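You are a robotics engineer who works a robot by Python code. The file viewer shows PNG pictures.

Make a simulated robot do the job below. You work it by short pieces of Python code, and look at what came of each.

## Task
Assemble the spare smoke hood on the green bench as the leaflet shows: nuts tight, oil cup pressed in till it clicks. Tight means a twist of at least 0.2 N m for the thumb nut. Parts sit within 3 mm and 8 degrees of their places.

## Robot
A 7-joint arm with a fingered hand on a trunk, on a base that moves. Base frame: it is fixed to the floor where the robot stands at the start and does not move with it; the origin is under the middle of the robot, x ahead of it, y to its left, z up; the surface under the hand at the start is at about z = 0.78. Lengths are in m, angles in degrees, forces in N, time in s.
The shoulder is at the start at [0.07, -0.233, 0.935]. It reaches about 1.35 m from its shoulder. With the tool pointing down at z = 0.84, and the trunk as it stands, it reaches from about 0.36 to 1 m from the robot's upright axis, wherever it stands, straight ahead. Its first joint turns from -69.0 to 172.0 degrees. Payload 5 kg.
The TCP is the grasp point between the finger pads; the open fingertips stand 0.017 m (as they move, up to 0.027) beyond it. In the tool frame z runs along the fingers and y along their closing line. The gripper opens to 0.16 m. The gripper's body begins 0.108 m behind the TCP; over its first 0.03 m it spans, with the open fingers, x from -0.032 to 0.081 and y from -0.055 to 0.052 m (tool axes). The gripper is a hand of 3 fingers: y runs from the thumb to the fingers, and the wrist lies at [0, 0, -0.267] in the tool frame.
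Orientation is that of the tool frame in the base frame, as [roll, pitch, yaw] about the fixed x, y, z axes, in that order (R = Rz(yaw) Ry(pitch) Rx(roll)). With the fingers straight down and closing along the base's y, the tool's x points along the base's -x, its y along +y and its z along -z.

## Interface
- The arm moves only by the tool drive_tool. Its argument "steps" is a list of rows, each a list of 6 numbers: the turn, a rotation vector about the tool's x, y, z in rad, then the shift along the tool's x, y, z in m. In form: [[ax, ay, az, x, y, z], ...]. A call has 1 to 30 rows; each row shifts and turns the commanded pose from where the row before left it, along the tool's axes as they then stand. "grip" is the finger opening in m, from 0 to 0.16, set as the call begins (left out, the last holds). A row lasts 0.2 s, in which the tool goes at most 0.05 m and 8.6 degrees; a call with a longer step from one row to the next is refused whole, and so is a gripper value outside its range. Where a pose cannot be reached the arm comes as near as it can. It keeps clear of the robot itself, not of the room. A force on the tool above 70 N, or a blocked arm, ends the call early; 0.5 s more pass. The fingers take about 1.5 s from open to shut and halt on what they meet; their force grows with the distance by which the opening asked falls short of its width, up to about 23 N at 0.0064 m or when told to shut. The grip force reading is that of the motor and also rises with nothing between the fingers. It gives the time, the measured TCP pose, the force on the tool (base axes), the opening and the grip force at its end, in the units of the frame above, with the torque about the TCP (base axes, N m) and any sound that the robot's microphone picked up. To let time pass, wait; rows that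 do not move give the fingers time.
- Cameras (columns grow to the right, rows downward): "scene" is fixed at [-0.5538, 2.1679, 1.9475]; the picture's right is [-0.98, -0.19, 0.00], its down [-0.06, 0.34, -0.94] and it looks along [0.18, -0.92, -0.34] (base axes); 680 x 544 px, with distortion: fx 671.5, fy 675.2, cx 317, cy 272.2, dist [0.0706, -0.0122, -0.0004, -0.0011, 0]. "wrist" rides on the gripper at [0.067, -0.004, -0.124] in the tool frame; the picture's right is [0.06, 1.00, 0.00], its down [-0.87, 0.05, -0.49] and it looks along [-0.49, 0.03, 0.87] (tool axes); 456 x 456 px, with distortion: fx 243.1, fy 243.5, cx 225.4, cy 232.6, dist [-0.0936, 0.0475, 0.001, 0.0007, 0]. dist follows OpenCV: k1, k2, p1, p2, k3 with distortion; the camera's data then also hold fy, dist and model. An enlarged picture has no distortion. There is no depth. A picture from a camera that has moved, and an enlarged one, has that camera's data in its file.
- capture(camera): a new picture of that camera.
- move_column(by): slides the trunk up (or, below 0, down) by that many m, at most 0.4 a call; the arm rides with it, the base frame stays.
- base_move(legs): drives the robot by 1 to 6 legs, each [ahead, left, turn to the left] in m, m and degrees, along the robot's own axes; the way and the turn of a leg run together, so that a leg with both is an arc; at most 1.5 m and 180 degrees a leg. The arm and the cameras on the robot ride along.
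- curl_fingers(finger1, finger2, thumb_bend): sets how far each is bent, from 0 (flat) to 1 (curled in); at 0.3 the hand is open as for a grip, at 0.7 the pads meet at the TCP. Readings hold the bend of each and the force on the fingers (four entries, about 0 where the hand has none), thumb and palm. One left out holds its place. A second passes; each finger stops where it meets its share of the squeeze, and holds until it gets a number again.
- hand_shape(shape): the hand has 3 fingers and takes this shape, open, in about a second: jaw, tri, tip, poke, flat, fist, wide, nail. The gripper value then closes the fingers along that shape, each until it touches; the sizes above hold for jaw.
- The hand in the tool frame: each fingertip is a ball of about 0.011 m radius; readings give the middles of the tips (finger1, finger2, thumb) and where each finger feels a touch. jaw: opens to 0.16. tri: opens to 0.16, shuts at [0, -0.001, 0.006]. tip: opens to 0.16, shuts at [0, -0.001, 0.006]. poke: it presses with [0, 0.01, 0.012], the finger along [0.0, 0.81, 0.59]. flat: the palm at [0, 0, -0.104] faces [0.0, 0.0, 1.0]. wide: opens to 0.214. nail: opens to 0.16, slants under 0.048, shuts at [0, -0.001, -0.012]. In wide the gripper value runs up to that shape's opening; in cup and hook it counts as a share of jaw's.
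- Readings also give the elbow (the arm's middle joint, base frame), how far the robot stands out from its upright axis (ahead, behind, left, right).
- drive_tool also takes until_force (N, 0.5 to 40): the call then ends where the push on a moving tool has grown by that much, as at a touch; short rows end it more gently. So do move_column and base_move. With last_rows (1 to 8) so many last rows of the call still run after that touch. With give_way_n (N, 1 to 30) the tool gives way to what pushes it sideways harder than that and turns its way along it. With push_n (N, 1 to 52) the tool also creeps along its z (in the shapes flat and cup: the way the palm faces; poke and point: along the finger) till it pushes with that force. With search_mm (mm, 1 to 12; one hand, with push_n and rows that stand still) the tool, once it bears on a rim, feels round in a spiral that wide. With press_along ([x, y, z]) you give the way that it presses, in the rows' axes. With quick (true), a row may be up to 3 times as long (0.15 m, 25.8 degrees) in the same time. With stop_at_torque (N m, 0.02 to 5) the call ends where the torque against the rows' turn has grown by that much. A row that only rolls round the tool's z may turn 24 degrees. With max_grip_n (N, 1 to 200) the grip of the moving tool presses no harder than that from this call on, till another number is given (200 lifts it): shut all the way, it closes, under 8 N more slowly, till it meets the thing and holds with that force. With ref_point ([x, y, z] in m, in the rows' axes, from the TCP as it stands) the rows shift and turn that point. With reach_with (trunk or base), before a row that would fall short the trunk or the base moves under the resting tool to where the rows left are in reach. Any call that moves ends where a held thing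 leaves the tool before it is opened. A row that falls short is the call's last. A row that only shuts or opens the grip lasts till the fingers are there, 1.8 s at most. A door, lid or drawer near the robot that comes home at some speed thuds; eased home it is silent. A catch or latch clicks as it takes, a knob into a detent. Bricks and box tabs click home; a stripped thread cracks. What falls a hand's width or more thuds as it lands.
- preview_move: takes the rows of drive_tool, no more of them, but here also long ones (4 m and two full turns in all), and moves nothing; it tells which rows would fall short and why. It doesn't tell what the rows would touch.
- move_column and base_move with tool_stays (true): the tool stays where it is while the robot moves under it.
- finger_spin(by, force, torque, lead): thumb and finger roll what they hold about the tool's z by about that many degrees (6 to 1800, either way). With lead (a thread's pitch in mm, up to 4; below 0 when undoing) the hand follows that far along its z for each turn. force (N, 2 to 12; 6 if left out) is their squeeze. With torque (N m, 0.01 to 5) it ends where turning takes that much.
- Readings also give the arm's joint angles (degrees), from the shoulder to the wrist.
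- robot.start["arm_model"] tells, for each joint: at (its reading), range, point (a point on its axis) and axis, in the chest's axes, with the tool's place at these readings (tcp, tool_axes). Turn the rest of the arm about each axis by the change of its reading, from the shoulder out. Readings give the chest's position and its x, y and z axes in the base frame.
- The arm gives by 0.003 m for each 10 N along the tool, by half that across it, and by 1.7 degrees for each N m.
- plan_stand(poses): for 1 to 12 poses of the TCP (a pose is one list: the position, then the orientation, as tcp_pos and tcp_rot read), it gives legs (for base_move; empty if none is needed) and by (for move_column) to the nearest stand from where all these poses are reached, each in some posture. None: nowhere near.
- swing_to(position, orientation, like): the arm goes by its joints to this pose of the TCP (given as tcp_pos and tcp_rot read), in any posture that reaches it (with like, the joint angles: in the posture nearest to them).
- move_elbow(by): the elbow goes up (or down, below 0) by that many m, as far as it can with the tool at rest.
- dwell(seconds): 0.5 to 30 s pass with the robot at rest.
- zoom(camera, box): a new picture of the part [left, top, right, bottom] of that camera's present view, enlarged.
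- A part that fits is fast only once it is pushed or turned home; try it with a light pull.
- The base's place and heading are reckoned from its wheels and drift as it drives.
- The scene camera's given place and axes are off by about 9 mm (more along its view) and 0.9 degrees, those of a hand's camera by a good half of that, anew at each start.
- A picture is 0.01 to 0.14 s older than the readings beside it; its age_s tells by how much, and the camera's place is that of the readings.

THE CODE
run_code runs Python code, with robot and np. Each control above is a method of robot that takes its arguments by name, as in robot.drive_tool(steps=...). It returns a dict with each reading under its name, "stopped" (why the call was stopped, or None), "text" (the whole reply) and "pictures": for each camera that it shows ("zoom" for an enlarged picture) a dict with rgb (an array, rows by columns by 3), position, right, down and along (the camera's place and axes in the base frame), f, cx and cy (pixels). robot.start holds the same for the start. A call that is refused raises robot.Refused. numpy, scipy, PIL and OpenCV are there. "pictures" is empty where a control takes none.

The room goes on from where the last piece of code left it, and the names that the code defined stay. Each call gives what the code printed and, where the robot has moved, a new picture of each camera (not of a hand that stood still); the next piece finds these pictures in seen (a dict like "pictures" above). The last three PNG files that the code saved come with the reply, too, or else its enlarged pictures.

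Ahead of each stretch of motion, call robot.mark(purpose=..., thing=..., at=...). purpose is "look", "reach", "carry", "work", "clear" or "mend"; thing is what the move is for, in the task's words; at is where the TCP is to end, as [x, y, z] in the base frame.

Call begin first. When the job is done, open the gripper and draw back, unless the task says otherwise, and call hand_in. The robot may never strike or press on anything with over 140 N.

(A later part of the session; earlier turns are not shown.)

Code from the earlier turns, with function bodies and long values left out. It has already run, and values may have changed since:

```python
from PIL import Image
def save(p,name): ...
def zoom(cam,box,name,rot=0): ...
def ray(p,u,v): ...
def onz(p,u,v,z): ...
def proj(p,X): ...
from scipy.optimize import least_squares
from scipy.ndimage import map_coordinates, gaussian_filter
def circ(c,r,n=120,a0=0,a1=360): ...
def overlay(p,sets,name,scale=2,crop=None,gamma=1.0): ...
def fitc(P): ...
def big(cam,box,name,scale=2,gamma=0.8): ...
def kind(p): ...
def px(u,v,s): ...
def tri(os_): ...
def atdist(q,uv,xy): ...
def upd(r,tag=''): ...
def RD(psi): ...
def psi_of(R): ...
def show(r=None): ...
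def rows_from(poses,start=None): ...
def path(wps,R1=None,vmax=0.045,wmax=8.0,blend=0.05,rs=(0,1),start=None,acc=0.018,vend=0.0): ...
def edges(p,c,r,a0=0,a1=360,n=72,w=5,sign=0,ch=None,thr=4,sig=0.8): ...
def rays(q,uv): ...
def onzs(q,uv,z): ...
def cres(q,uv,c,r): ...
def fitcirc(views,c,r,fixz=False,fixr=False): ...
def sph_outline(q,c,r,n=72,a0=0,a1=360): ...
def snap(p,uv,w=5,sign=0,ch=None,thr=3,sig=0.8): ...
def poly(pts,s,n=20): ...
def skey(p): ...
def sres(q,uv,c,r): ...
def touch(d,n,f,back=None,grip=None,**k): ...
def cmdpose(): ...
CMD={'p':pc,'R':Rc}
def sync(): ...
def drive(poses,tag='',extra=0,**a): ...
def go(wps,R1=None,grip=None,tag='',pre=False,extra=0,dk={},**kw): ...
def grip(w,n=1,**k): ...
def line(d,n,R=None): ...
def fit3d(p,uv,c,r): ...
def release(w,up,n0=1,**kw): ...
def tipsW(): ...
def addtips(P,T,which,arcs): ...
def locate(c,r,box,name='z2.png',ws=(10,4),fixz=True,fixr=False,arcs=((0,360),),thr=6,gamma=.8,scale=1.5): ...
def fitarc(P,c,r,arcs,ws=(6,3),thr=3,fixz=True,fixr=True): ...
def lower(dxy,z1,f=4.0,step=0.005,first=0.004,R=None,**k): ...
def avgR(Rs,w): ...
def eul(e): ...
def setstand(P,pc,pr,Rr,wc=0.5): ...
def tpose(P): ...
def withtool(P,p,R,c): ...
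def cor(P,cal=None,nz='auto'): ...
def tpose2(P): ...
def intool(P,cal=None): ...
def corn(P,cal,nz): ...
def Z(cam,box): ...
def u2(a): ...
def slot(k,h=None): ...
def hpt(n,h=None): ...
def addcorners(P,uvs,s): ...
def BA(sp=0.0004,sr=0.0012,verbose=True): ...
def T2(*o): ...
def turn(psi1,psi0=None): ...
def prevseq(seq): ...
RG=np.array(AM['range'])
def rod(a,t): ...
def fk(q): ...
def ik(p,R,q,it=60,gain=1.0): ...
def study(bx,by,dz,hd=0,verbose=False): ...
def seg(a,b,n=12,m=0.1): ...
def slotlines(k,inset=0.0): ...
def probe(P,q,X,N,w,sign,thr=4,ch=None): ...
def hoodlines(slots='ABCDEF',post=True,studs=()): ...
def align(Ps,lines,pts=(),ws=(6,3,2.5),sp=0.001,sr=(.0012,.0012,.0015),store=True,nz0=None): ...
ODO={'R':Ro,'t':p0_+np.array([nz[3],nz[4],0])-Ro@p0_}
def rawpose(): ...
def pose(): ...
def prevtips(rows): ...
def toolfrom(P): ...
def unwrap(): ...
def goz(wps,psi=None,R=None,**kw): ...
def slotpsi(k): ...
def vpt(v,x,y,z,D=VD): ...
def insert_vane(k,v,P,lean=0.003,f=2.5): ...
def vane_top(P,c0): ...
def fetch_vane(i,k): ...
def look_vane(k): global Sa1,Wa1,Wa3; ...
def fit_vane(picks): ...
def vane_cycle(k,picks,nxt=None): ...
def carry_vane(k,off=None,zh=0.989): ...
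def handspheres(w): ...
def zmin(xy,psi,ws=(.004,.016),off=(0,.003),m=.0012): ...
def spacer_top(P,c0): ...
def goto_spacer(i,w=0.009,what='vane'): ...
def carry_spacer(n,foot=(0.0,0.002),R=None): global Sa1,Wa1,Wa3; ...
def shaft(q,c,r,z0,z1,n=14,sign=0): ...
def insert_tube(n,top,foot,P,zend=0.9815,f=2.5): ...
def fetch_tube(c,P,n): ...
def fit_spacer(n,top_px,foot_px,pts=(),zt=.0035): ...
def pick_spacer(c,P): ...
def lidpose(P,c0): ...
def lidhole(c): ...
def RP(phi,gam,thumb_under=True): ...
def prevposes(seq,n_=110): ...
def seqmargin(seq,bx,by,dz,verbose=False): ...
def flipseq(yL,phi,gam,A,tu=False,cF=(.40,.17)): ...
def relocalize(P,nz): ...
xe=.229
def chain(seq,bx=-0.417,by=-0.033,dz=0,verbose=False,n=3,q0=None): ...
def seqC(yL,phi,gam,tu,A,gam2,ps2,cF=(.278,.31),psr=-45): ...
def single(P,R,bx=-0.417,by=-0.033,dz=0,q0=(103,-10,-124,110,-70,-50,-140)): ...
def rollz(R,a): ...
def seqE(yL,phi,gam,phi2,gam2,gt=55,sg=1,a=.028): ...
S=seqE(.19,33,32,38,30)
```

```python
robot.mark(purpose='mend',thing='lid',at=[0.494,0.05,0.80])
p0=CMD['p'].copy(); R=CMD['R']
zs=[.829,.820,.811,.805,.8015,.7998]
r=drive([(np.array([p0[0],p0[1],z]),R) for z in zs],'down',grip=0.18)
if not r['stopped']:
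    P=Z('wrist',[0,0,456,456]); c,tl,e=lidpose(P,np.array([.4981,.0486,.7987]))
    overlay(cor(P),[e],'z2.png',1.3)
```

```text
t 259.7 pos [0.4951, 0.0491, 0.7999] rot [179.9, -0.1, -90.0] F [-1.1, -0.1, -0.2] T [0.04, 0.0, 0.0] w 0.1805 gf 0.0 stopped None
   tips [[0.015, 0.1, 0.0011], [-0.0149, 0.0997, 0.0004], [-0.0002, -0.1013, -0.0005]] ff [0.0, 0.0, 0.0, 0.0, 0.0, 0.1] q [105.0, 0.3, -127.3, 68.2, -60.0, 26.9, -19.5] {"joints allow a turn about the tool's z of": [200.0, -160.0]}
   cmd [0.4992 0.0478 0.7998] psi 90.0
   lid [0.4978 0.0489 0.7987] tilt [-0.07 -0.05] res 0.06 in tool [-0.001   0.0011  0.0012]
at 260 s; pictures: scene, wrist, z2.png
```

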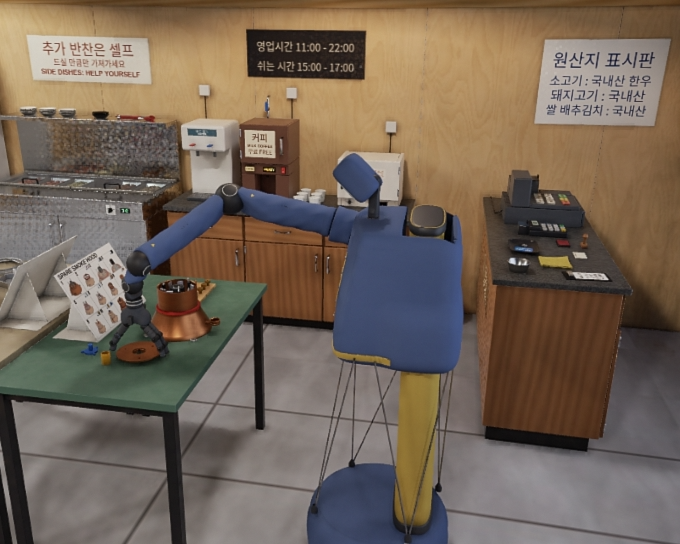

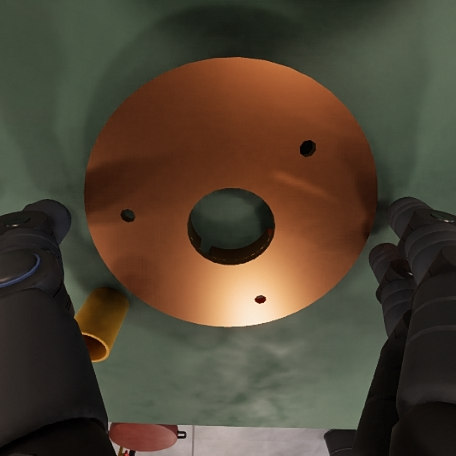

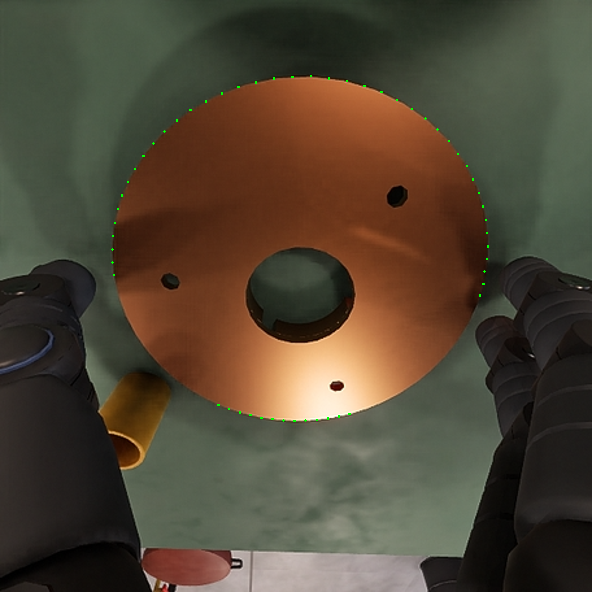

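```python
r=grip(0.14,1,max_grip_n=16)
if not r['stopped'] and r['grip_width']>0.15:
    r=drive(line([0,0,.008],2),'lift')
    P=Z('wrist',[0,0,456,456]); c,tl,e=lidpose(P,np.array([.4965,.0486,.8065]))
    overlay(cor(P),[e],'z2.png',1.3)
```

```text
t 261.0 pos [0.4949, 0.0495, 0.8003] rot [179.9, -0.1, -90.0] F [-1.3, 1.0, 0.8] T [-0.01, -0.13, 0.0] w 0.1531 gf 15.8 stopped None
   tips [[0.0155, 0.085, 0.0073], [-0.0155, 0.086, 0.006], [0.0003, -0.0934, 0.0042]] ff [7.8, 8.3, 0.1, 0.0, 14.6, 0.1] q [105.0, 0.3, -127.2, 68.3, -60.0, 26.9, -19.5] {'mean force': [-0.65, 0.02, 0.54], 'touch': [[0.0138, 0.0771, 0.005], [-0.0129, 0.0787, 0.0033], [0.0016, -0.0844, 0.0027]], "joints allow a turn about the tool's z of": [200.0, -160.0]}
   cmd [0.4992 0.0478 0.7998] psi 90.0
t 262.0 pos [0.4951, 0.048, 0.8079] rot [179.8, -0.1, -90.0] F [0.5, -0.3, -3.1] T [-0.02, 0.0, -0.01] w 0.1524 gf 16.0 stopped None
   tips [[0.0151, 0.0862, 0.0057], [-0.015, 0.0859, 0.0046], [0.0003, -0.0934, 0.0042]] ff [7.4, 7.9, 0.0, 0.0, 14.7, 0.1] q [105.5, 0.4, -127.0, 68.5, -60.4, 27.2, -19.5] {'touch': [[0.0144, 0.0771, 0.004], [-0.0127, 0.0775, 0.0029], [0.0026, -0.0842, 0.003]], "joints allow a turn about the tool's z of": [200.0, -160.0]}
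   cmd [0.4992 0.0478 0.8078] psi 90.0
   lid [0.5007 0.0481 0.8062] tilt [ 0.76 -0.6 ] res 0.06 in tool [-0.0002 -0.0019  0.0018]
at 262 s; pictures: scene, wrist, z2.png
```

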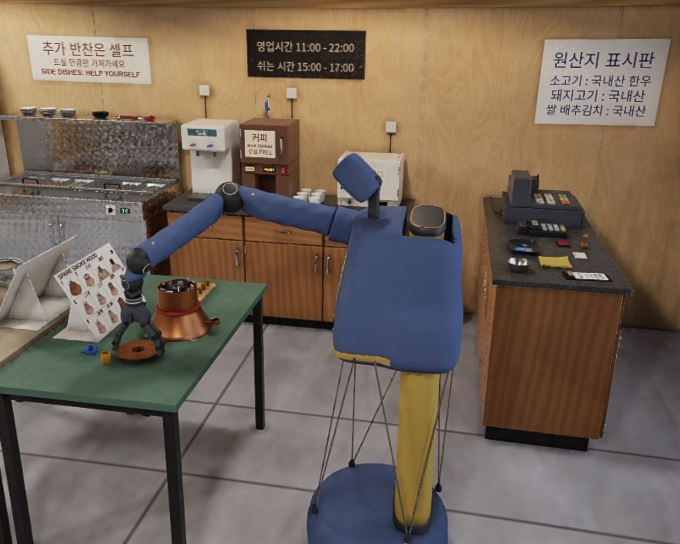

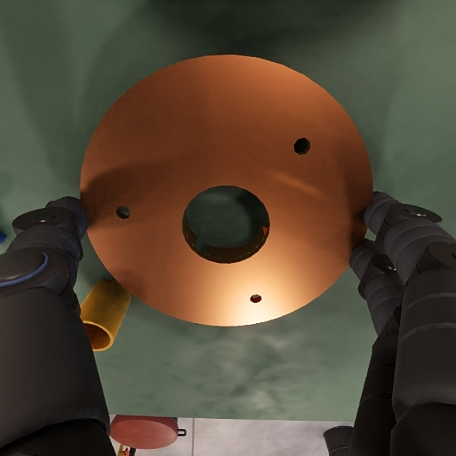

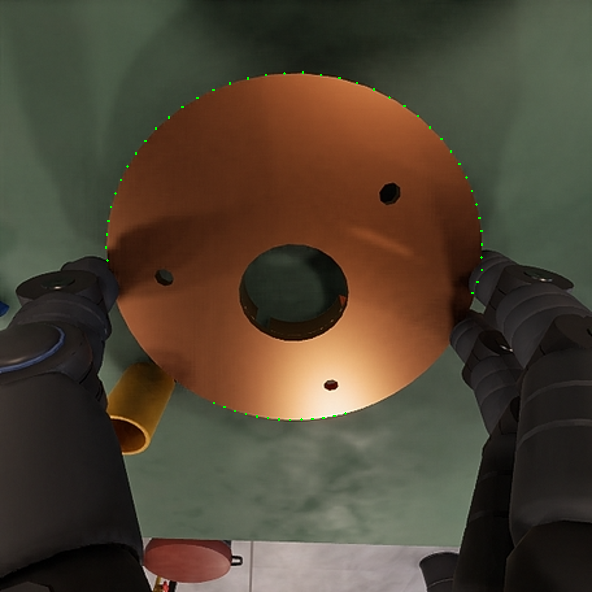

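```python
robot.mark(purpose='mend',thing='lid',at=[0.262,0.19,0.806])
r=goz([[.46,.072,.816],[.30,.17,.814],[.268,.19,.807]],psi=120,vmax=.035,acc=.012)
if not r['stopped']:
    P=Z('wrist',[0,0,456,456]); c,tl,e=lidpose(P,np.array([.269,.19,.8055]))
    Pe=P
    ys=np.linspace(0,.35,30)
    overlay(cor(P),[e,np.stack([.2236+(ys-.01)*.035,ys,ys*0+.7805],1)],'z2.png',1.6)
```

```text
t 264.7 pos [0.2622, 0.1909, 0.8059] rot [180.0, 0.1, -59.9] F [0.4, -0.3, -2.6] T [0.03, -0.01, 0.0] w 0.1524 gf 15.8 stopped None
   tips [[0.0151, 0.0862, 0.0057], [-0.015, 0.0859, 0.0046], [0.0003, -0.0934, 0.0042]] ff [7.4, 8.0, 0.0, 0.1, 14.5, 0.0] q [109.6, -5.1, -119.8, 94.2, -57.2, 17.0, -20.7] {'touch': [[0.0144, 0.0766, 0.0042], [-0.0114, 0.0777, 0.0038], [0.0021, -0.0839, 0.0033]], "joints allow a turn about the tool's z of": [200.0, -160.0]}
   cmd [0.268 0.19  0.807] psi -240.0
   lid [0.2688 0.1914 0.8049] tilt [ 0.67 -0.32] res 0.07 in tool [-0.0002 -0.0018  0.0019]
at 265 s; pictures: scene, wrist, z2.png
```

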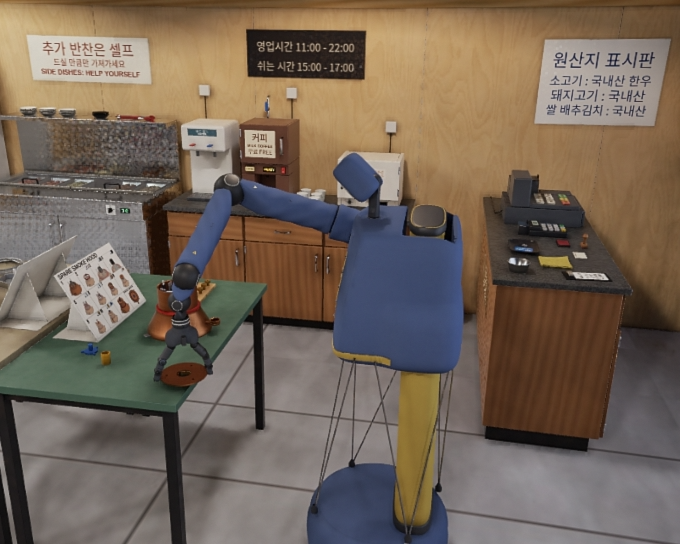

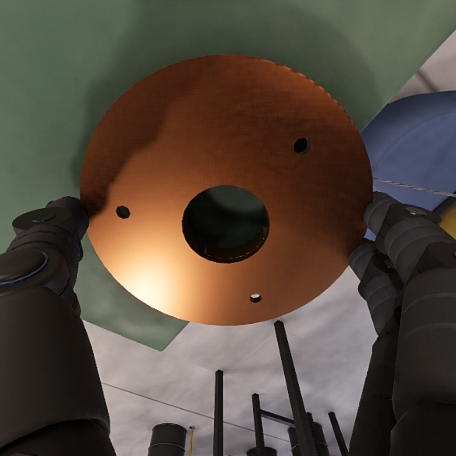

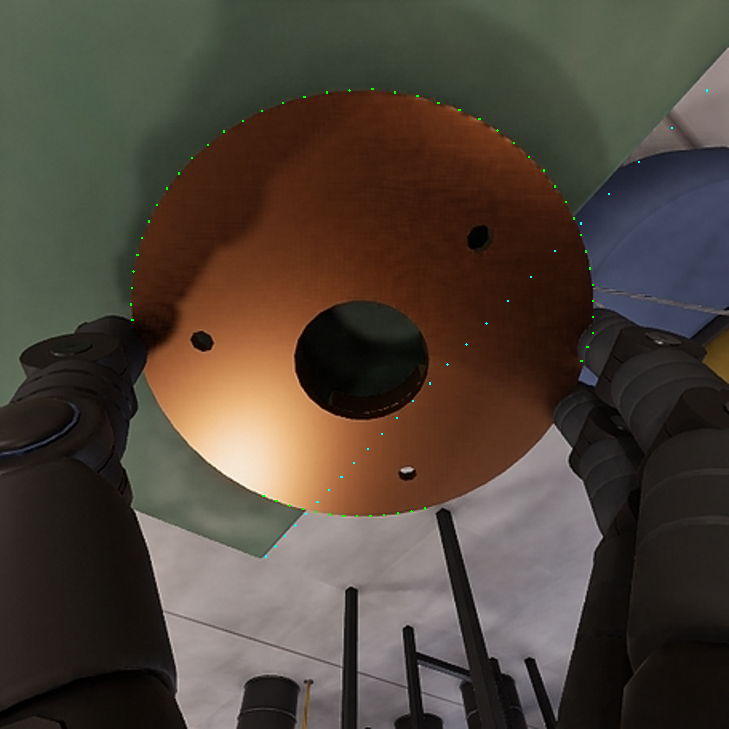

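```python
q=cor(Pe); s=729/Pe['rgb'].shape[1]
for u,v in [(728,47),(650,135),(578,214),(304,512),(264,557),(140,512)]:
    print((u,v),onz(q,*px(u,v,s),0.7805).round(4))
```

```text
(728, 47) [0.2298 0.0507 0.7805]
(650, 135) [0.2298 0.0775 0.7805]
(578, 214) [0.2304 0.107  0.7805]
(304, 512) [0.2354 0.3011 0.7805]
(264, 557) [0.236  0.3515 0.7805]
(140, 512) [0.314  0.3527 0.7805]
at 265 s; pictures: none, as the robot has not moved
```

```python
R=CMD['R']; p0=CMD['p'].copy()
ps=[(np.array([x,.19,z]),R) for x,z in((.2635,.8055),(.2595,.803),(.2592,.8012),(.2592,.8002))]
r=drive(ps,'set')
P=Z('wrist',[0,0,456,456]); c,tl,e=lidpose(P,np.array([.2600,.1914,.7987])); Lc=c.copy()
overlay(cor(P),[e],'z2.png',1.3)
```

```text
t 265.7 pos [0.2551, 0.1907, 0.8014] rot [-179.9, 0.2, -60.0] F [-0.5, 0.4, 0.4] T [0.04, -0.06, 0.03] w 0.1536 gf 16.1 stopped None
   tips [[0.0151, 0.0862, 0.0057], [-0.0148, 0.0877, 0.0068], [0.0007, -0.092, 0.0046]] ff [7.5, 7.6, 0.1, 0.0, 15.0, 0.1] q [109.1, -5.1, -119.6, 95.0, -57.1, 16.1, -20.0] {'touch': [[0.014, 0.0768, 0.0041], [-0.0115, 0.0794, 0.0029], [0.0013, -0.0836, 0.0044]], "joints allow a turn about the tool's z of": [200.0, -170.0]}
   cmd [0.2592 0.19   0.8002] psi -240.0
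   lid [0.2605 0.1912 0.7984] tilt [0.66 0.27] res 0.06 in tool [-0.0002 -0.0012  0.0023]
at 266 s; pictures: scene, wrist, z2.png
```

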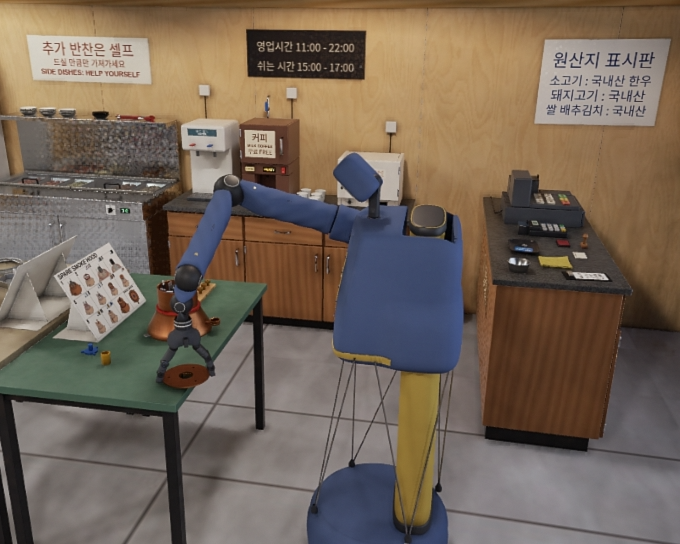

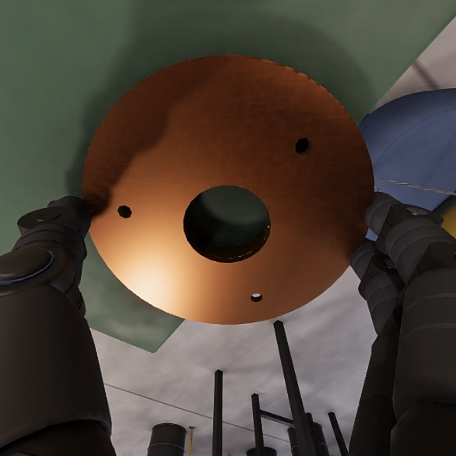

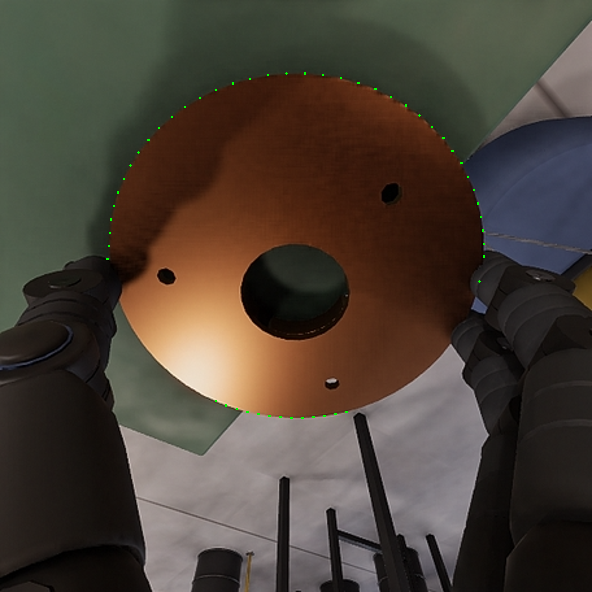

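```python
PHI,GAM=33,32
f=u2(np.radians(PHI)); up=np.array([0,0,1.]); Lm=np.array([.2603,.1912,.796])
Rs=RP(PHI,GAM,False); M=Lm-f*.056; Ts=M-Rs[:,2]*.0055
def tipsat(p,R,w):
    z=np.interp(w,[0,.155,.17,.19],[.006,.006,.002,-.004])
    return (R@np.array([[.015,w/2+.0105,z],[-.015,w/2+.0105,z],[0,-w/2-.012,z]]).T).T+p
def discdist(X,c,h=.0025):
    d=X-c; rr=np.hypot(d[:,0],d[:,1])-.082; zz=abs(d[:,2])-h
    return np.where((rr<0)&(zz<0),np.maximum(rr,zz),np.hypot(np.maximum(rr,0),np.maximum(zz,0)))
def tabledist(X):
    dx=(.2322+(X[:,1]-.19)*.024)-X[:,0]; dz=X[:,2]-.7805
    return np.where((dx<0)&(dz<0),np.maximum(dx,dz),np.hypot(np.maximum(dx,0),np.maximum(dz,0)))
p1=CMD['p']+up*.03
ps=path([p1+up*.02-f*.02,Ts-f*.055+up*.035,Ts-f*.04+up*.003,Ts],Rs,start=(p1,CMD['R']),vmax=.03,acc=.012,rs=(0,.78),blend=.025,wmax=7.5)
print(len(ps))
for speed in (.08,.11):
  for i,(p,R) in enumerate(ps):
    w=max(.038,.18-speed*.2*(i+1)); X=tipsat(p,R,w)
    print(i,round(w,3),(discdist(X,Lm)-[.0105,.0105,.012]).round(3),(tabledist(X)-[.0105,.0105,.012]).round(3))
```

```text
12
0 0.164 [0.025 0.025 0.025] [0.058 0.07  0.042]
1 0.148 [0.026 0.026 0.037] [0.059 0.071 0.055]
2 0.132 [0.027 0.027 0.049] [0.059 0.073 0.067]
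3 0.116 [0.026 0.025 0.054] [0.057 0.072 0.072]
4 0.1 [0.026 0.025 0.056] [0.056 0.071 0.074]
5 0.084 [0.027 0.027 0.056] [0.056 0.071 0.074]
6 0.068 [0.03  0.03  0.054] [0.058 0.073 0.073]
7 0.052 [0.034 0.034 0.046] [0.06  0.076 0.072]
8 0.038 [0.027 0.027 0.026] [0.051 0.068 0.057]
9 0.038 [0.014 0.014 0.014] [0.03  0.047 0.037]
10 0.038 [0.012 0.012 0.012] [0.016 0.033 0.031]
11 0.038 [0.012 0.012 0.012] [0.012 0.029 0.03 ]
0 0.158 [0.022 0.022 0.023] [0.055 0.067 0.041]
1 0.136 [0.023 0.023 0.036] [0.056 0.068 0.054]
2 0.114 [0.022 0.022 0.047] [0.055 0.068 0.065]
3 0.092 [0.019 0.019 0.049] [0.052 0.065 0.067]
4 0.07 [0.017 0.017 0.049] [0.05  0.064 0.067]
5 0.048 [0.018 0.017 0.045] [0.05  0.064 0.064]
6 0.038 [0.022 0.022 0.044] [0.053 0.068 0.066]
7 0.038 [0.031 0.03  0.041] [0.058 0.074 0.069]
8 0.038 [0.027 0.027 0.026] [0.051 0.068 0.057]
9 0.038 [0.014 0.014 0.014] [0.03  0.047 0.037]
10 0.038 [0.012 0.012 0.012] [0.016 0.033 0.031]
11 0.038 [0.012 0.012 0.012] [0.012 0.029 0.03 ]
at 266 s; pictures: none, as the robot has not moved
```

```python
robot.mark(purpose='mend',thing='lid',at=[float(v) for v in (Ts-ODO['t']).round(3)])
r=release(0.18,[0,0,.03],n0=2,vend=.01)
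if not r['stopped']:
    P=Z('wrist',[0,0,456,456]); c,tl,e=lidpose(P,np.array([.2600,.1914,.7987]))
    if np.linalg.norm(c[:2]-Lm[:2])<.004:
        ps=path([p1+up*.02-f*.02,Ts-f*.055+up*.035,Ts-f*.04+up*.003,Ts],Rs,start=(CMD['p'],CMD['R']),vmax=.03,acc=.010,rs=(0,.78),blend=.025,wmax=7.5)
        r=drive(ps,'scoop',grip=0.038)
        Pz=Z('scene',[150,335,250,415]); Image.fromarray(Pz['rgb']).save('z3.png')
```

```text
t 268.0 pos [0.2551, 0.1899, 0.8299] rot [180.0, 0.2, -60.0] F [0.0, 0.4, 0.1] T [0.04, -0.01, 0.01] w 0.1784 gf 0.2 stopped None
   tips [[0.0147, 0.1004, -0.0001], [-0.0145, 0.1009, 0.0], [0.0, -0.1019, -0.0007]] ff [0.0, 0.1, 0.0, 0.0, 0.1, 0.0] q [111.6, -4.6, -118.7, 95.8, -57.5, 18.2, -19.5] {"joints allow a turn about the tool's z of": [200.0, -170.0]}
   cmd [0.2592 0.19   0.8302] psi -240.0
   lid [0.2607 0.1914 0.7981] tilt [-0.2  -0.09] res 0.06 in tool [-0.0001 -0.0021  0.0321]
t 271.6 pos [0.2061, 0.1586, 0.7981] rot [-122.1, 0.2, -56.7] F [0.3, 0.0, -0.4] T [0.03, 0.04, 0.01] w 0.0391 gf 0.1 stopped None
   tips [[0.0154, 0.0291, 0.0065], [-0.0155, 0.0301, 0.0074], [0.0, -0.0325, 0.005]] ff [0.1, 0.0, 0.1, 0.1, 0.0, 0.0] q [105.9, -1.5, -133.0, 128.3, -35.5, -69.0, -11.5] {"joints allow a turn about the tool's z of": [360.0, -60.0]}
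   cmd [0.2094 0.1582 0.7989] psi -237.0
at 272 s; pictures: scene, wrist, z3.png
```

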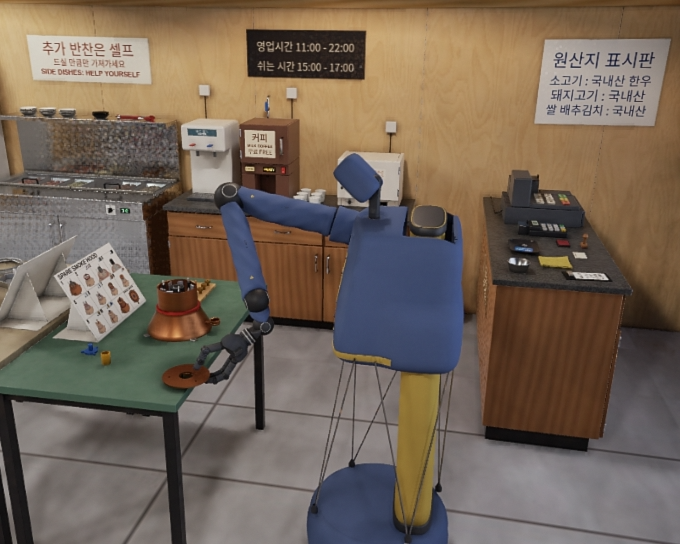

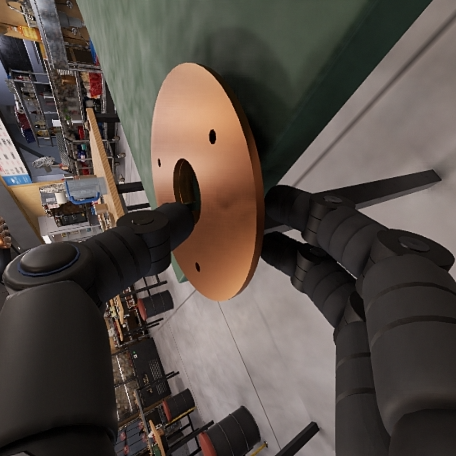

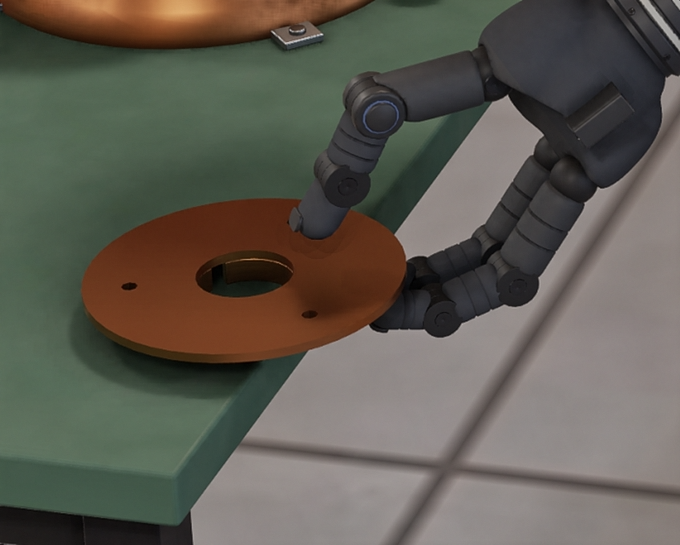

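```python
robot.mark(purpose='mend',thing='lid',at=[0.214,0.164,0.84])
p0=CMD['p'].copy()
ps=[(p0+up*h+f*a,Rs) for h,a in((.002,0),(.006,0),(.012,.001),(.02,.003),(.029,.006),(.036,.009),(.04,.011))]
r=drive(ps,'pinch',extra=2,grip=0.0,max_grip_n=200)
Pz=Z('scene',[150,325,250,405]); Image.fromarray(Pz['rgb']).save('z3.png')
Pp=Z('wrist',[0,0,456,456]); Image.fromarray(Pp['rgb']).save('z2.png')
```

```text
t 273.9 pos [0.215, 0.1645, 0.8378] rot [-122.0, 0.2, -56.6] F [-0.8, -0.2, -1.0] T [-0.03, 0.03, 0.03] w 0.0104 gf 22.8 stopped None
   tips [[0.0149, 0.0167, 0.0051], [-0.0158, 0.0177, 0.0052], [0.0002, -0.0043, 0.0008]] ff [7.0, 7.2, 0.0, 0.0, 12.8, 0.1] q [108.1, 0.2, -128.4, 129.3, -42.3, -65.6, -7.7] {'mean force': [0.18, 0.12, -1.22], 'touch': [[0.0149, 0.0086, 0.0037], [-0.0157, 0.0105, 0.0032], [-0.0004, 0.0045, 0.0028]], "joints allow a turn about the tool's z of": [360.0, -80.0]}
   cmd [0.2186 0.1642 0.8389] psi -237.0
at 274 s; pictures: scene, wrist, z3.png, z2.png
```

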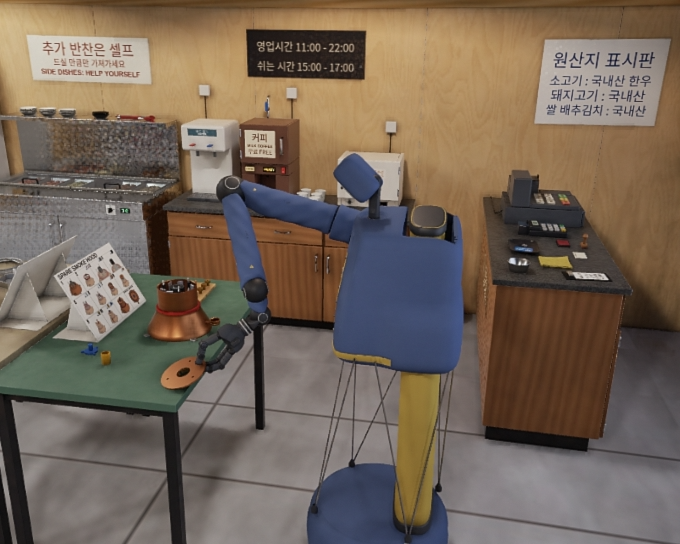

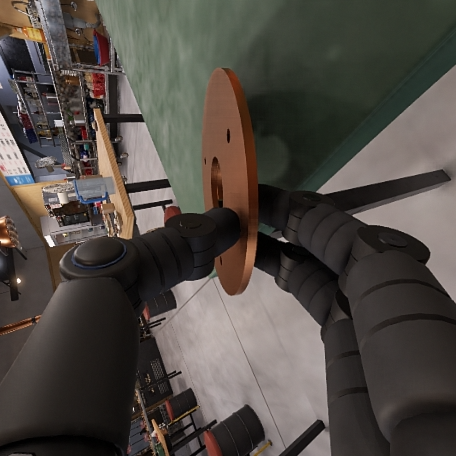

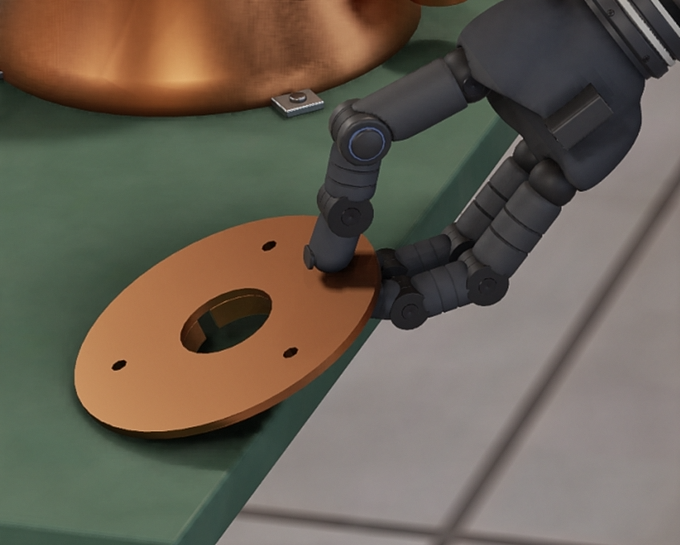

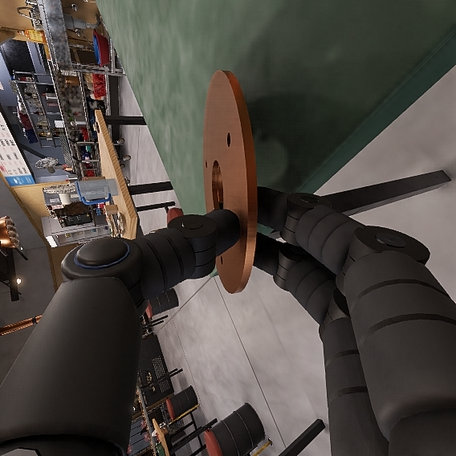

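```python
import cv2
def coppermask(P):
    a=P['rgb'].astype(float); a=gaussian_filter(a,(.7,.7,0)); m=((a[...,0]-a[...,1]>.18*a[...,0]+3)&(a[...,0]>a[...,2]*1.4)&(a[...,0]>22)).astype(np.uint8)
    return m
def discpts(c,n,r=.082,h=.0025,k=180):
    n=np.array(n,float)/np.linalg.norm(n); a=np.cross(n,[1,0,0.]); a/=np.linalg.norm(a); b=np.cross(n,a); t=np.linspace(0,2*np.pi,k,endpoint=False)
    C=np.array(c)+r*(np.cos(t)[:,None]*a+np.sin(t)[:,None]*b); return np.r_[C+n*h,C-n*h]
def fitdisc(P,q,c0,n0,seed=None,name='z2.png',scale=1.6):
    m=coppermask(P); nl,lab=cv2.connectedComponents(m); uv0=proj(q,discpts(c0,n0)); hull=cv2.convexHull(uv0.astype(np.float32))
    mm=np.zeros(m.shape,np.uint8); cv2.fillConvexPoly(mm,hull.astype(np.int32),1); ids=np.bincount(lab[(mm>0)&(m>0)]); keep=[i for i in range(1,len(ids)) if ids[i]>.15*ids.max()]
    M_=np.isin(lab,keep).astype(np.uint8); cs=cv2.findContours(M_,cv2.RETR_EXTERNAL,cv2.CHAIN_APPROX_NONE)[0]; E=np.concatenate([c_[:,0] for c_ in cs]).astype(float)
    H=cv2.convexHull(E.astype(np.float32)); E=np.array([e for e in E if abs(cv2.pointPolygonTest(H,(float(e[0]),float(e[1])),True))<1.0])[::2]
    n0=np.array(n0,float)/np.linalg.norm(n0); a=np.cross(n0,[1,0,0.]); a/=np.linalg.norm(a); b=np.cross(n0,a)
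    def f_(x):
        h=cv2.convexHull(proj(q,discpts(x[:3],n0+a*x[3]+b*x[4])).astype(np.float32)); return np.array([cv2.pointPolygonTest(h,(float(e[0]),float(e[1])),True)-.5 for e in E])
    x=np.r_[c0,0,0]
    for fs in (4,1):
        x=least_squares(lambda y:f_(x+y-1),np.ones(5),diff_step=2e-4,loss='soft_l1',f_scale=fs,x_scale=[.001,.001,.001,.01,.01]).x-1+x
    n=n0+a*x[3]+b*x[4]; n/=np.linalg.norm(n); print('   disc',x[:3].round(4),'n',n.round(3),'res',np.median(abs(f_(x))).round(2),len(E))
    if name: overlay(q,[E,discpts(x[:3],n)],name,scale)
    return x[:3],n
ct,nt=fitdisc(Pp,intool(Pp),[0,-.005,.06],[0,.98,.19])
```

```text
disc [-0.0001 -0.0064  0.0649] n [0.045 0.975 0.217] res 0.27 204
at 274 s; pictures: z2.png
```

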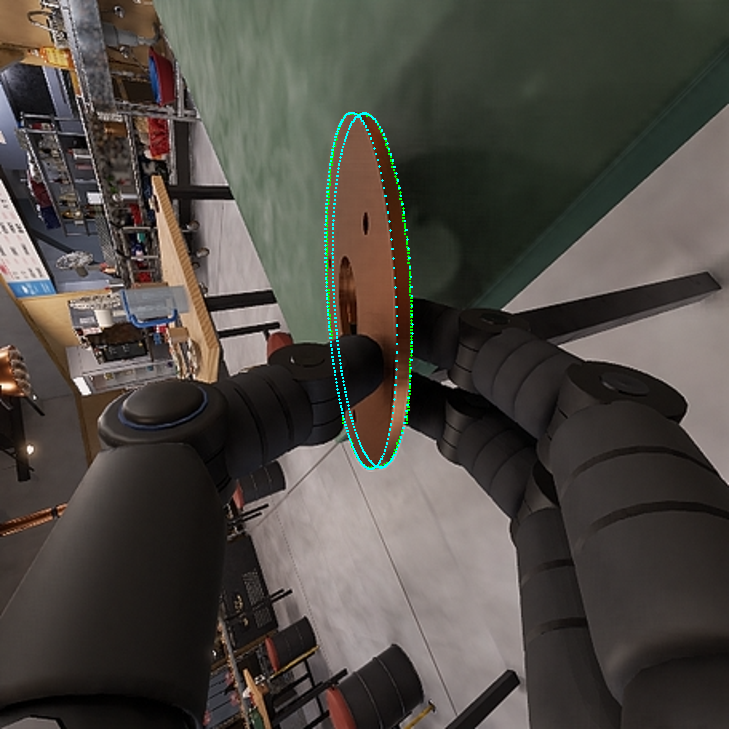

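```python
dt=np.cross([1,0,0.],nt); dt/=np.linalg.norm(dt); pv_t=ct+dt*.082+nt*.0025; PV=CMD['p']+CMD['R']@pv_t; print(pv_t,PV)
def ease(n): 
    v=np.minimum(np.minimum(np.arange(n)+.7,n-np.arange(n)-.3),2.5); return np.cumsum(v)/v.sum()
ps=[]
for t in ease(10):
    R=RP(PHI,GAM+(84-GAM)*t,False); ps.append((PV-R@pv_t+up*(.016*np.clip((t-.7)/.3,0,1)),R))
print(np.array([p for p,R in ps]).round(3))
robot.mark(purpose='mend',thing='lid',at=[float(v) for v in (ps[-1][0]-ODO['t']).round(3)])
r=drive(ps,'arc')
Pz=Z('scene',[125,290,245,410]); Image.fromarray(Pz['rgb']).save('z3.png')
Pp=Z('wrist',[0,0,456,456]); ct2,nt2=fitdisc(Pp,intool(Pp),ct,nt)
```

```text
[ 4.98251709e-05 -2.17413683e-02  1.45495212e-01] [0.33181864 0.23758534 0.78025157]
[[0.22  0.165 0.843]
 [0.225 0.168 0.853]
 [0.232 0.173 0.867]
 [0.241 0.179 0.88 ]
 [0.252 0.186 0.892]
 [0.263 0.193 0.902]
 [0.275 0.201 0.914]
 [0.288 0.209 0.927]
 [0.297 0.215 0.936]
 [0.301 0.218 0.939]]
t 276.9 pos [0.2967, 0.2194, 0.9362] rot [-174.0, 0.2, -56.6] F [-0.8, -1.0, -3.4] T [0.02, 0.01, 0.0] w 0.0092 gf 22.8 stopped None
   tips [[0.0154, 0.0159, 0.006], [-0.0158, 0.0177, 0.0052], [0.0001, -0.0051, 0.0023]] ff [8.3, 7.2, 0.0, 0.1, 14.8, 0.0] q [118.8, -4.4, -116.1, 93.3, -57.2, 21.4, -23.7] {'touch': [[0.0151, 0.0082, 0.005], [-0.016, 0.0098, 0.0041], [0.0003, 0.0046, 0.0015]], "joints allow a turn about the tool's z of": [200.0, -150.0]}
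   cmd [0.3009 0.2176 0.9387] psi -237.0
   disc [-0.0001 -0.0028  0.0684] n [0.007 0.99  0.144] res 1.44 78
at 277 s; pictures: scene, wrist, z3.png, z2.png
```

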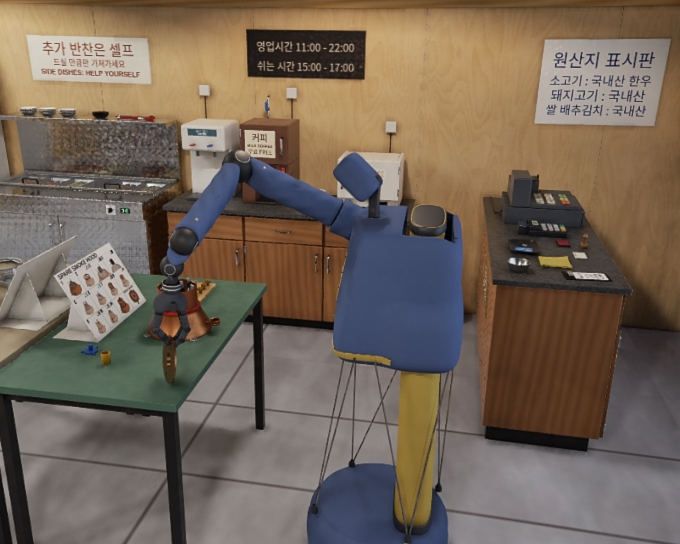

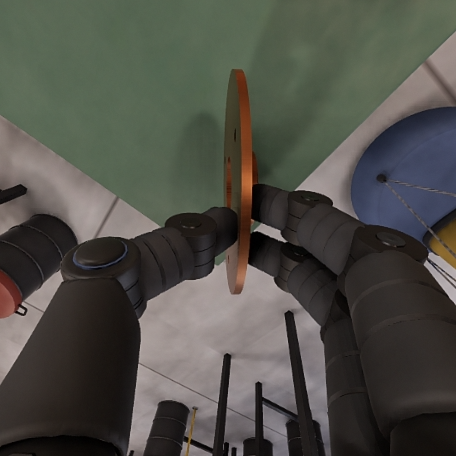

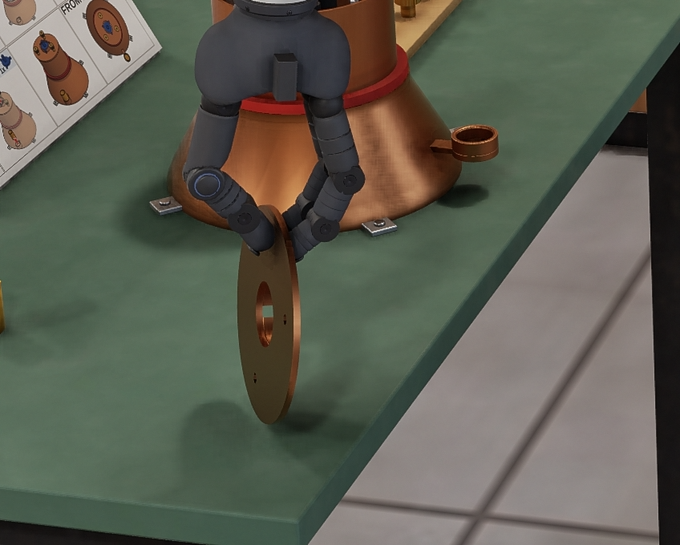

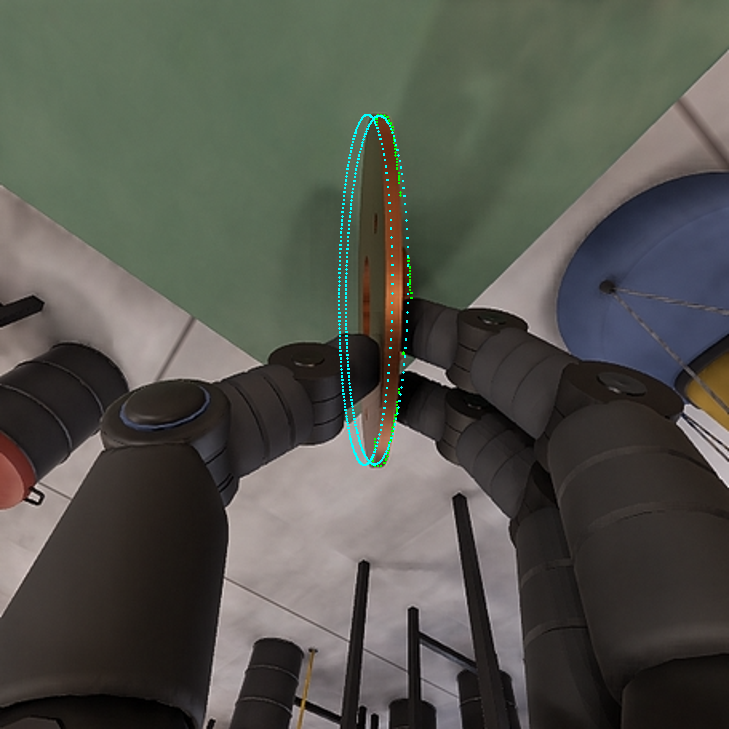

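```python
PHI2=37; f2=u2(np.radians(PHI2)); cF=np.array([.2590,.19,.783]); PV2=cF+f2*.082-up*.0025
def layposes(ss):
    out=[]
    for s in ss:
        gm=np.interp(s,[0,20,45,65,84],[29,30,40,55,84]); ex=np.interp(s,[50,65,84],[0,.007,.012]); a=np.radians(s)
        R=RP(PHI2,gm,True); nrm=f2*np.sin(a)+up*np.cos(a)
        Q=PV2+.1445*(-f2*np.cos(a)+up*np.sin(a))+nrm*.0025+up*ex
        out.append((Q-R@np.array([0,.0055,.0035]),R))
    return out
R0_=CMD['R']; p0=CMD['p'].copy()
roll=[(p0,rollz(R0_,176*t)) for t in ease(10)]
ss=[82,78,73.5,69,64,57,49,41,33,26,21,19]
LP=layposes(ss); d0=p0-layposes([84])[0][0]; print(d0)
LP=[(p+d0*max(0,1-(i+1)/5),R) for i,(p,R) in enumerate(LP)]
rows=rows_from(roll+LP+layposes([10,0]),(CMD['p'],CMD['R']))
print(np.c_[np.degrees(np.linalg.norm(np.array(rows)[:,:3],axis=1)),np.linalg.norm(np.array(rows)[:,3:],axis=1)].round(3).T)
print(np.array([p for p,R in LP]).round(3))
print(robot.preview_move(steps=rows)['text'][:600])
```

```text
[-0.00884756 -0.01067536 -0.00069851]
[[6.2220e+00 1.5111e+01 2.2222e+01 2.2222e+01 2.2222e+01 2.2222e+01
  2.2222e+01 2.2222e+01 1.5111e+01 6.2220e+00 3.0960e+00 6.1050e+00
  6.8680e+00 6.8680e+00 6.8550e+00 5.2500e+00 6.0000e+00 4.6000e+00
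  3.2000e+00 2.8000e+00 2.0000e+00 4.5000e-01 4.5000e-01 5.0000e-01]
 [0.0000e+00 0.0000e+00 0.0000e+00 0.0000e+00 0.0000e+00 0.0000e+00
  0.0000e+00 0.0000e+00 0.0000e+00 0.0000e+00 3.0000e-03 8.0000e-03
  1.0000e-02 1.0000e-02 1.1000e-02 2.0000e-02 2.3000e-02 2.0000e-02
  2.0000e-02 1.8000e-02 1.3000e-02 5.0000e-03 2.3000e-02 2.5000e-02]]
[[0.299 0.217 0.937]
 [0.292 0.213 0.934]
 [0.285 0.208 0.93 ]
 [0.278 0.204 0.925]
 [0.27  0.199 0.918]
 [0.258 0.189 0.905]
 [0.245 0.18  0.89 ]
 [0.234 0.171 0.875]
 [0.224 0.164 0.859]
 [0.217 0.158 0.843]
 [0.213 0.155 0.832]
 [0.211 0.154 0.827]]
every row is in reach
fingertips at the last pose, as now bent (base frame): [[0.201, 0.168, 0.791], [0.22, 0.145, 0.793], [0.2, 0.148, 0.774]]
at 277 s; pictures: scene, wrist
```

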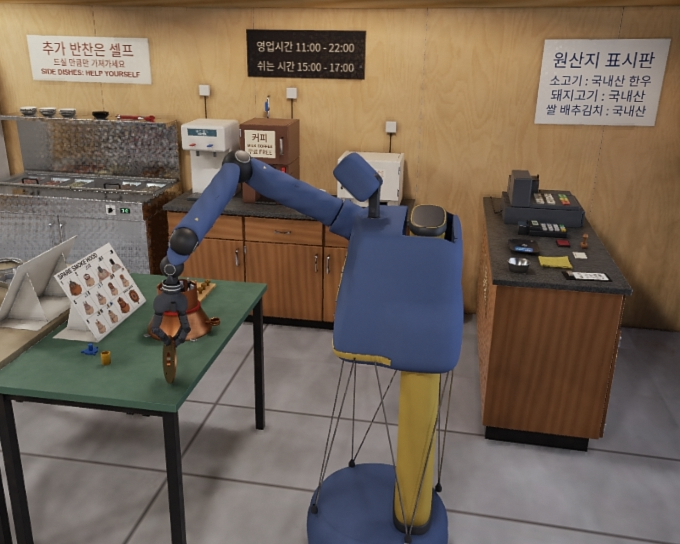

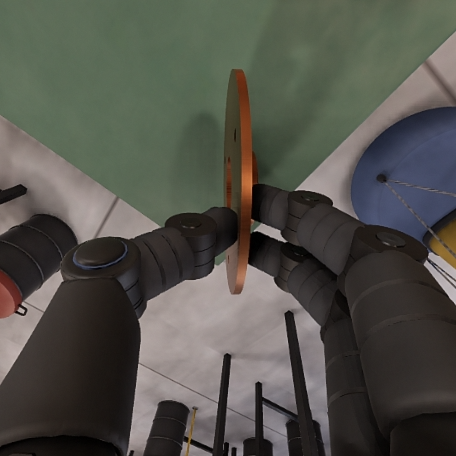

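```python
ss=[82,78,73.5,69,64,57,49,42,37,35]
LP=layposes(ss); d1=f2*.014
LP=[(p+d1+(d0-d1)*max(0,1-(i+1)/5),R) for i,(p,R) in enumerate(LP)]
robot.mark(purpose='mend',thing='lid',at=[float(v) for v in (LP[-1][0]-ODO['t']).round(3)])
r=drive(roll+LP,'flip')
Pz=Z('scene',[125,310,245,410]); Image.fromarray(Pz['rgb']).save('z3.png')
Pp=Z('wrist',[0,0,456,456]); Image.fromarray(Pp['rgb']).resize((912,912),Image.BICUBIC).save('z2.png')
```

```text
t 281.4 pos [0.2317, 0.1729, 0.8625] rot [125.7, 0.2, 127.1] F [-0.8, -0.9, 0.2] T [0.07, -0.03, 0.0] w 0.0082 gf 23.4 stopped None
   tips [[0.0154, 0.0167, 0.0048], [-0.0158, 0.0177, 0.0052], [0.0001, -0.0051, 0.0023]] ff [9.0, 7.3, 0.0, 0.1, 17.0, 0.0] q [95.0, 14.6, -109.2, 127.8, -48.8, -58.1, 149.8] {'touch': [[0.015, 0.01, 0.0047], [-0.0148, 0.01, 0.0044], [0.0004, 0.004, 0.0019]], "joints allow a turn about the tool's z of": [50.0, -340.0]}
   cmd [0.2374 0.1738 0.863 ] psi -53.0
at 281 s; pictures: scene, wrist, z3.png, z2.png
```

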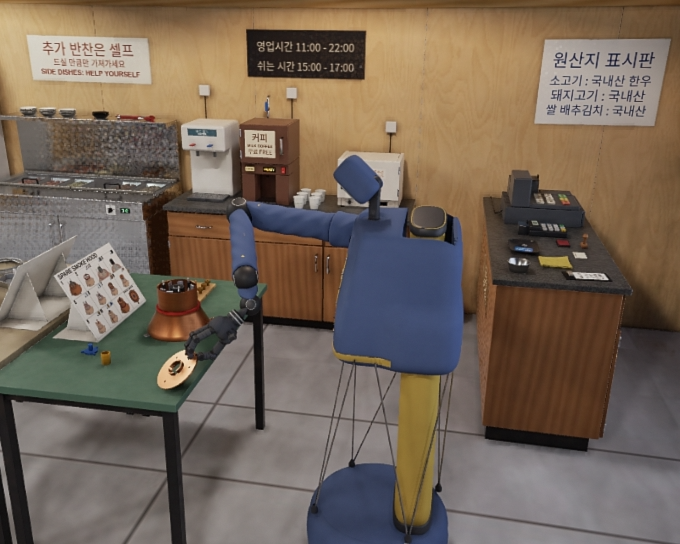

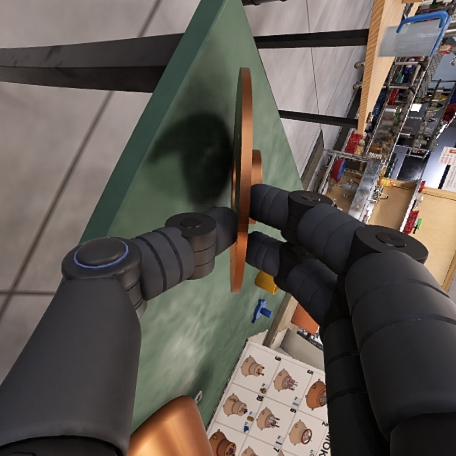

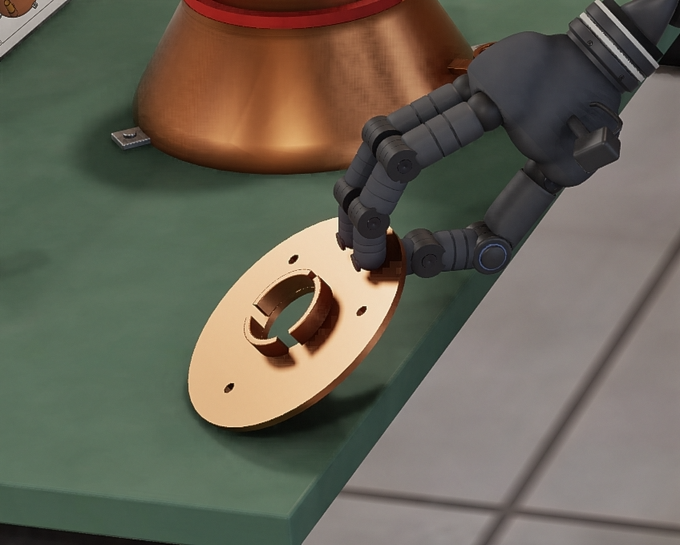

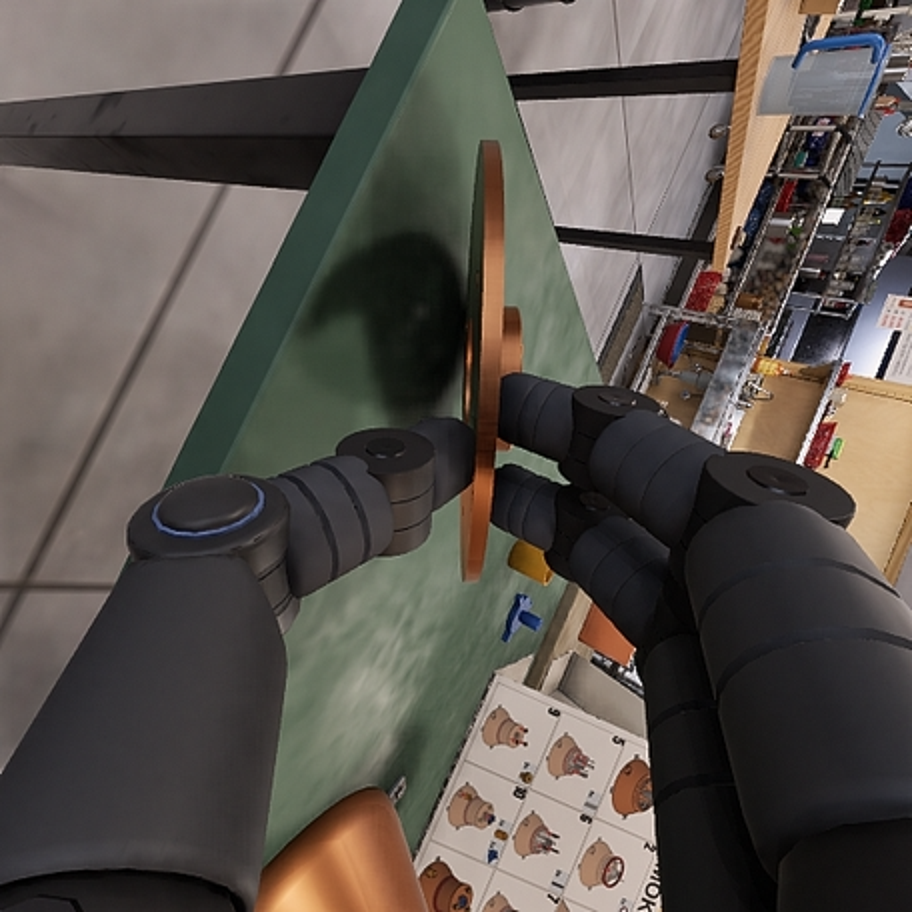

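```python
q=intool(Pp)
for cz in (.066,.068,.07):
  for cx in (0,.002):
    uv=proj(q,discpts([cx,.005,cz],[0,1,.02])); print(cz,cx,uv[:,1].min().round(1),uv[:,1].max().round(1),uv[:,0].min().round(1),uv[:,0].max().round(1))
ct3=np.array([.001,.005,.068]); nt3=np.array([0,1,.02]); pt,Rt=tpose2(Pp)
cw=pt+Rt@ct3; nw=Rt@nt3; dw=np.cross(np.cross(nw,-up),nw); dw/=np.linalg.norm(dw); pv=cw+dw*.082-nw*.0025; print('centre',cw.round(4),'pivot',pv.round(4),'final centre',(pv-u2(np.arctan2(dw[1],dw[0]))*.082).round(4))
overlay(cor(Pz),[discpts(cw,nw)],'z3.png',1.3)
```

```text
0.066 0 71.9 293.2 224.4 255.1
0.066 0.002 68.1 291.2 224.5 255.6
0.068 0 72.3 291.3 224.4 254.6
0.068 0.002 68.4 289.3 224.5 255.2
0.07 0 72.6 289.4 224.4 254.2
0.07 0.002 68.8 287.4 224.5 254.7
centre [0.2832 0.2089 0.8273] pivot [0.3344 0.2477 0.7762] final centre [0.269  0.1981 0.7762]
at 281 s; pictures: z3.png
```

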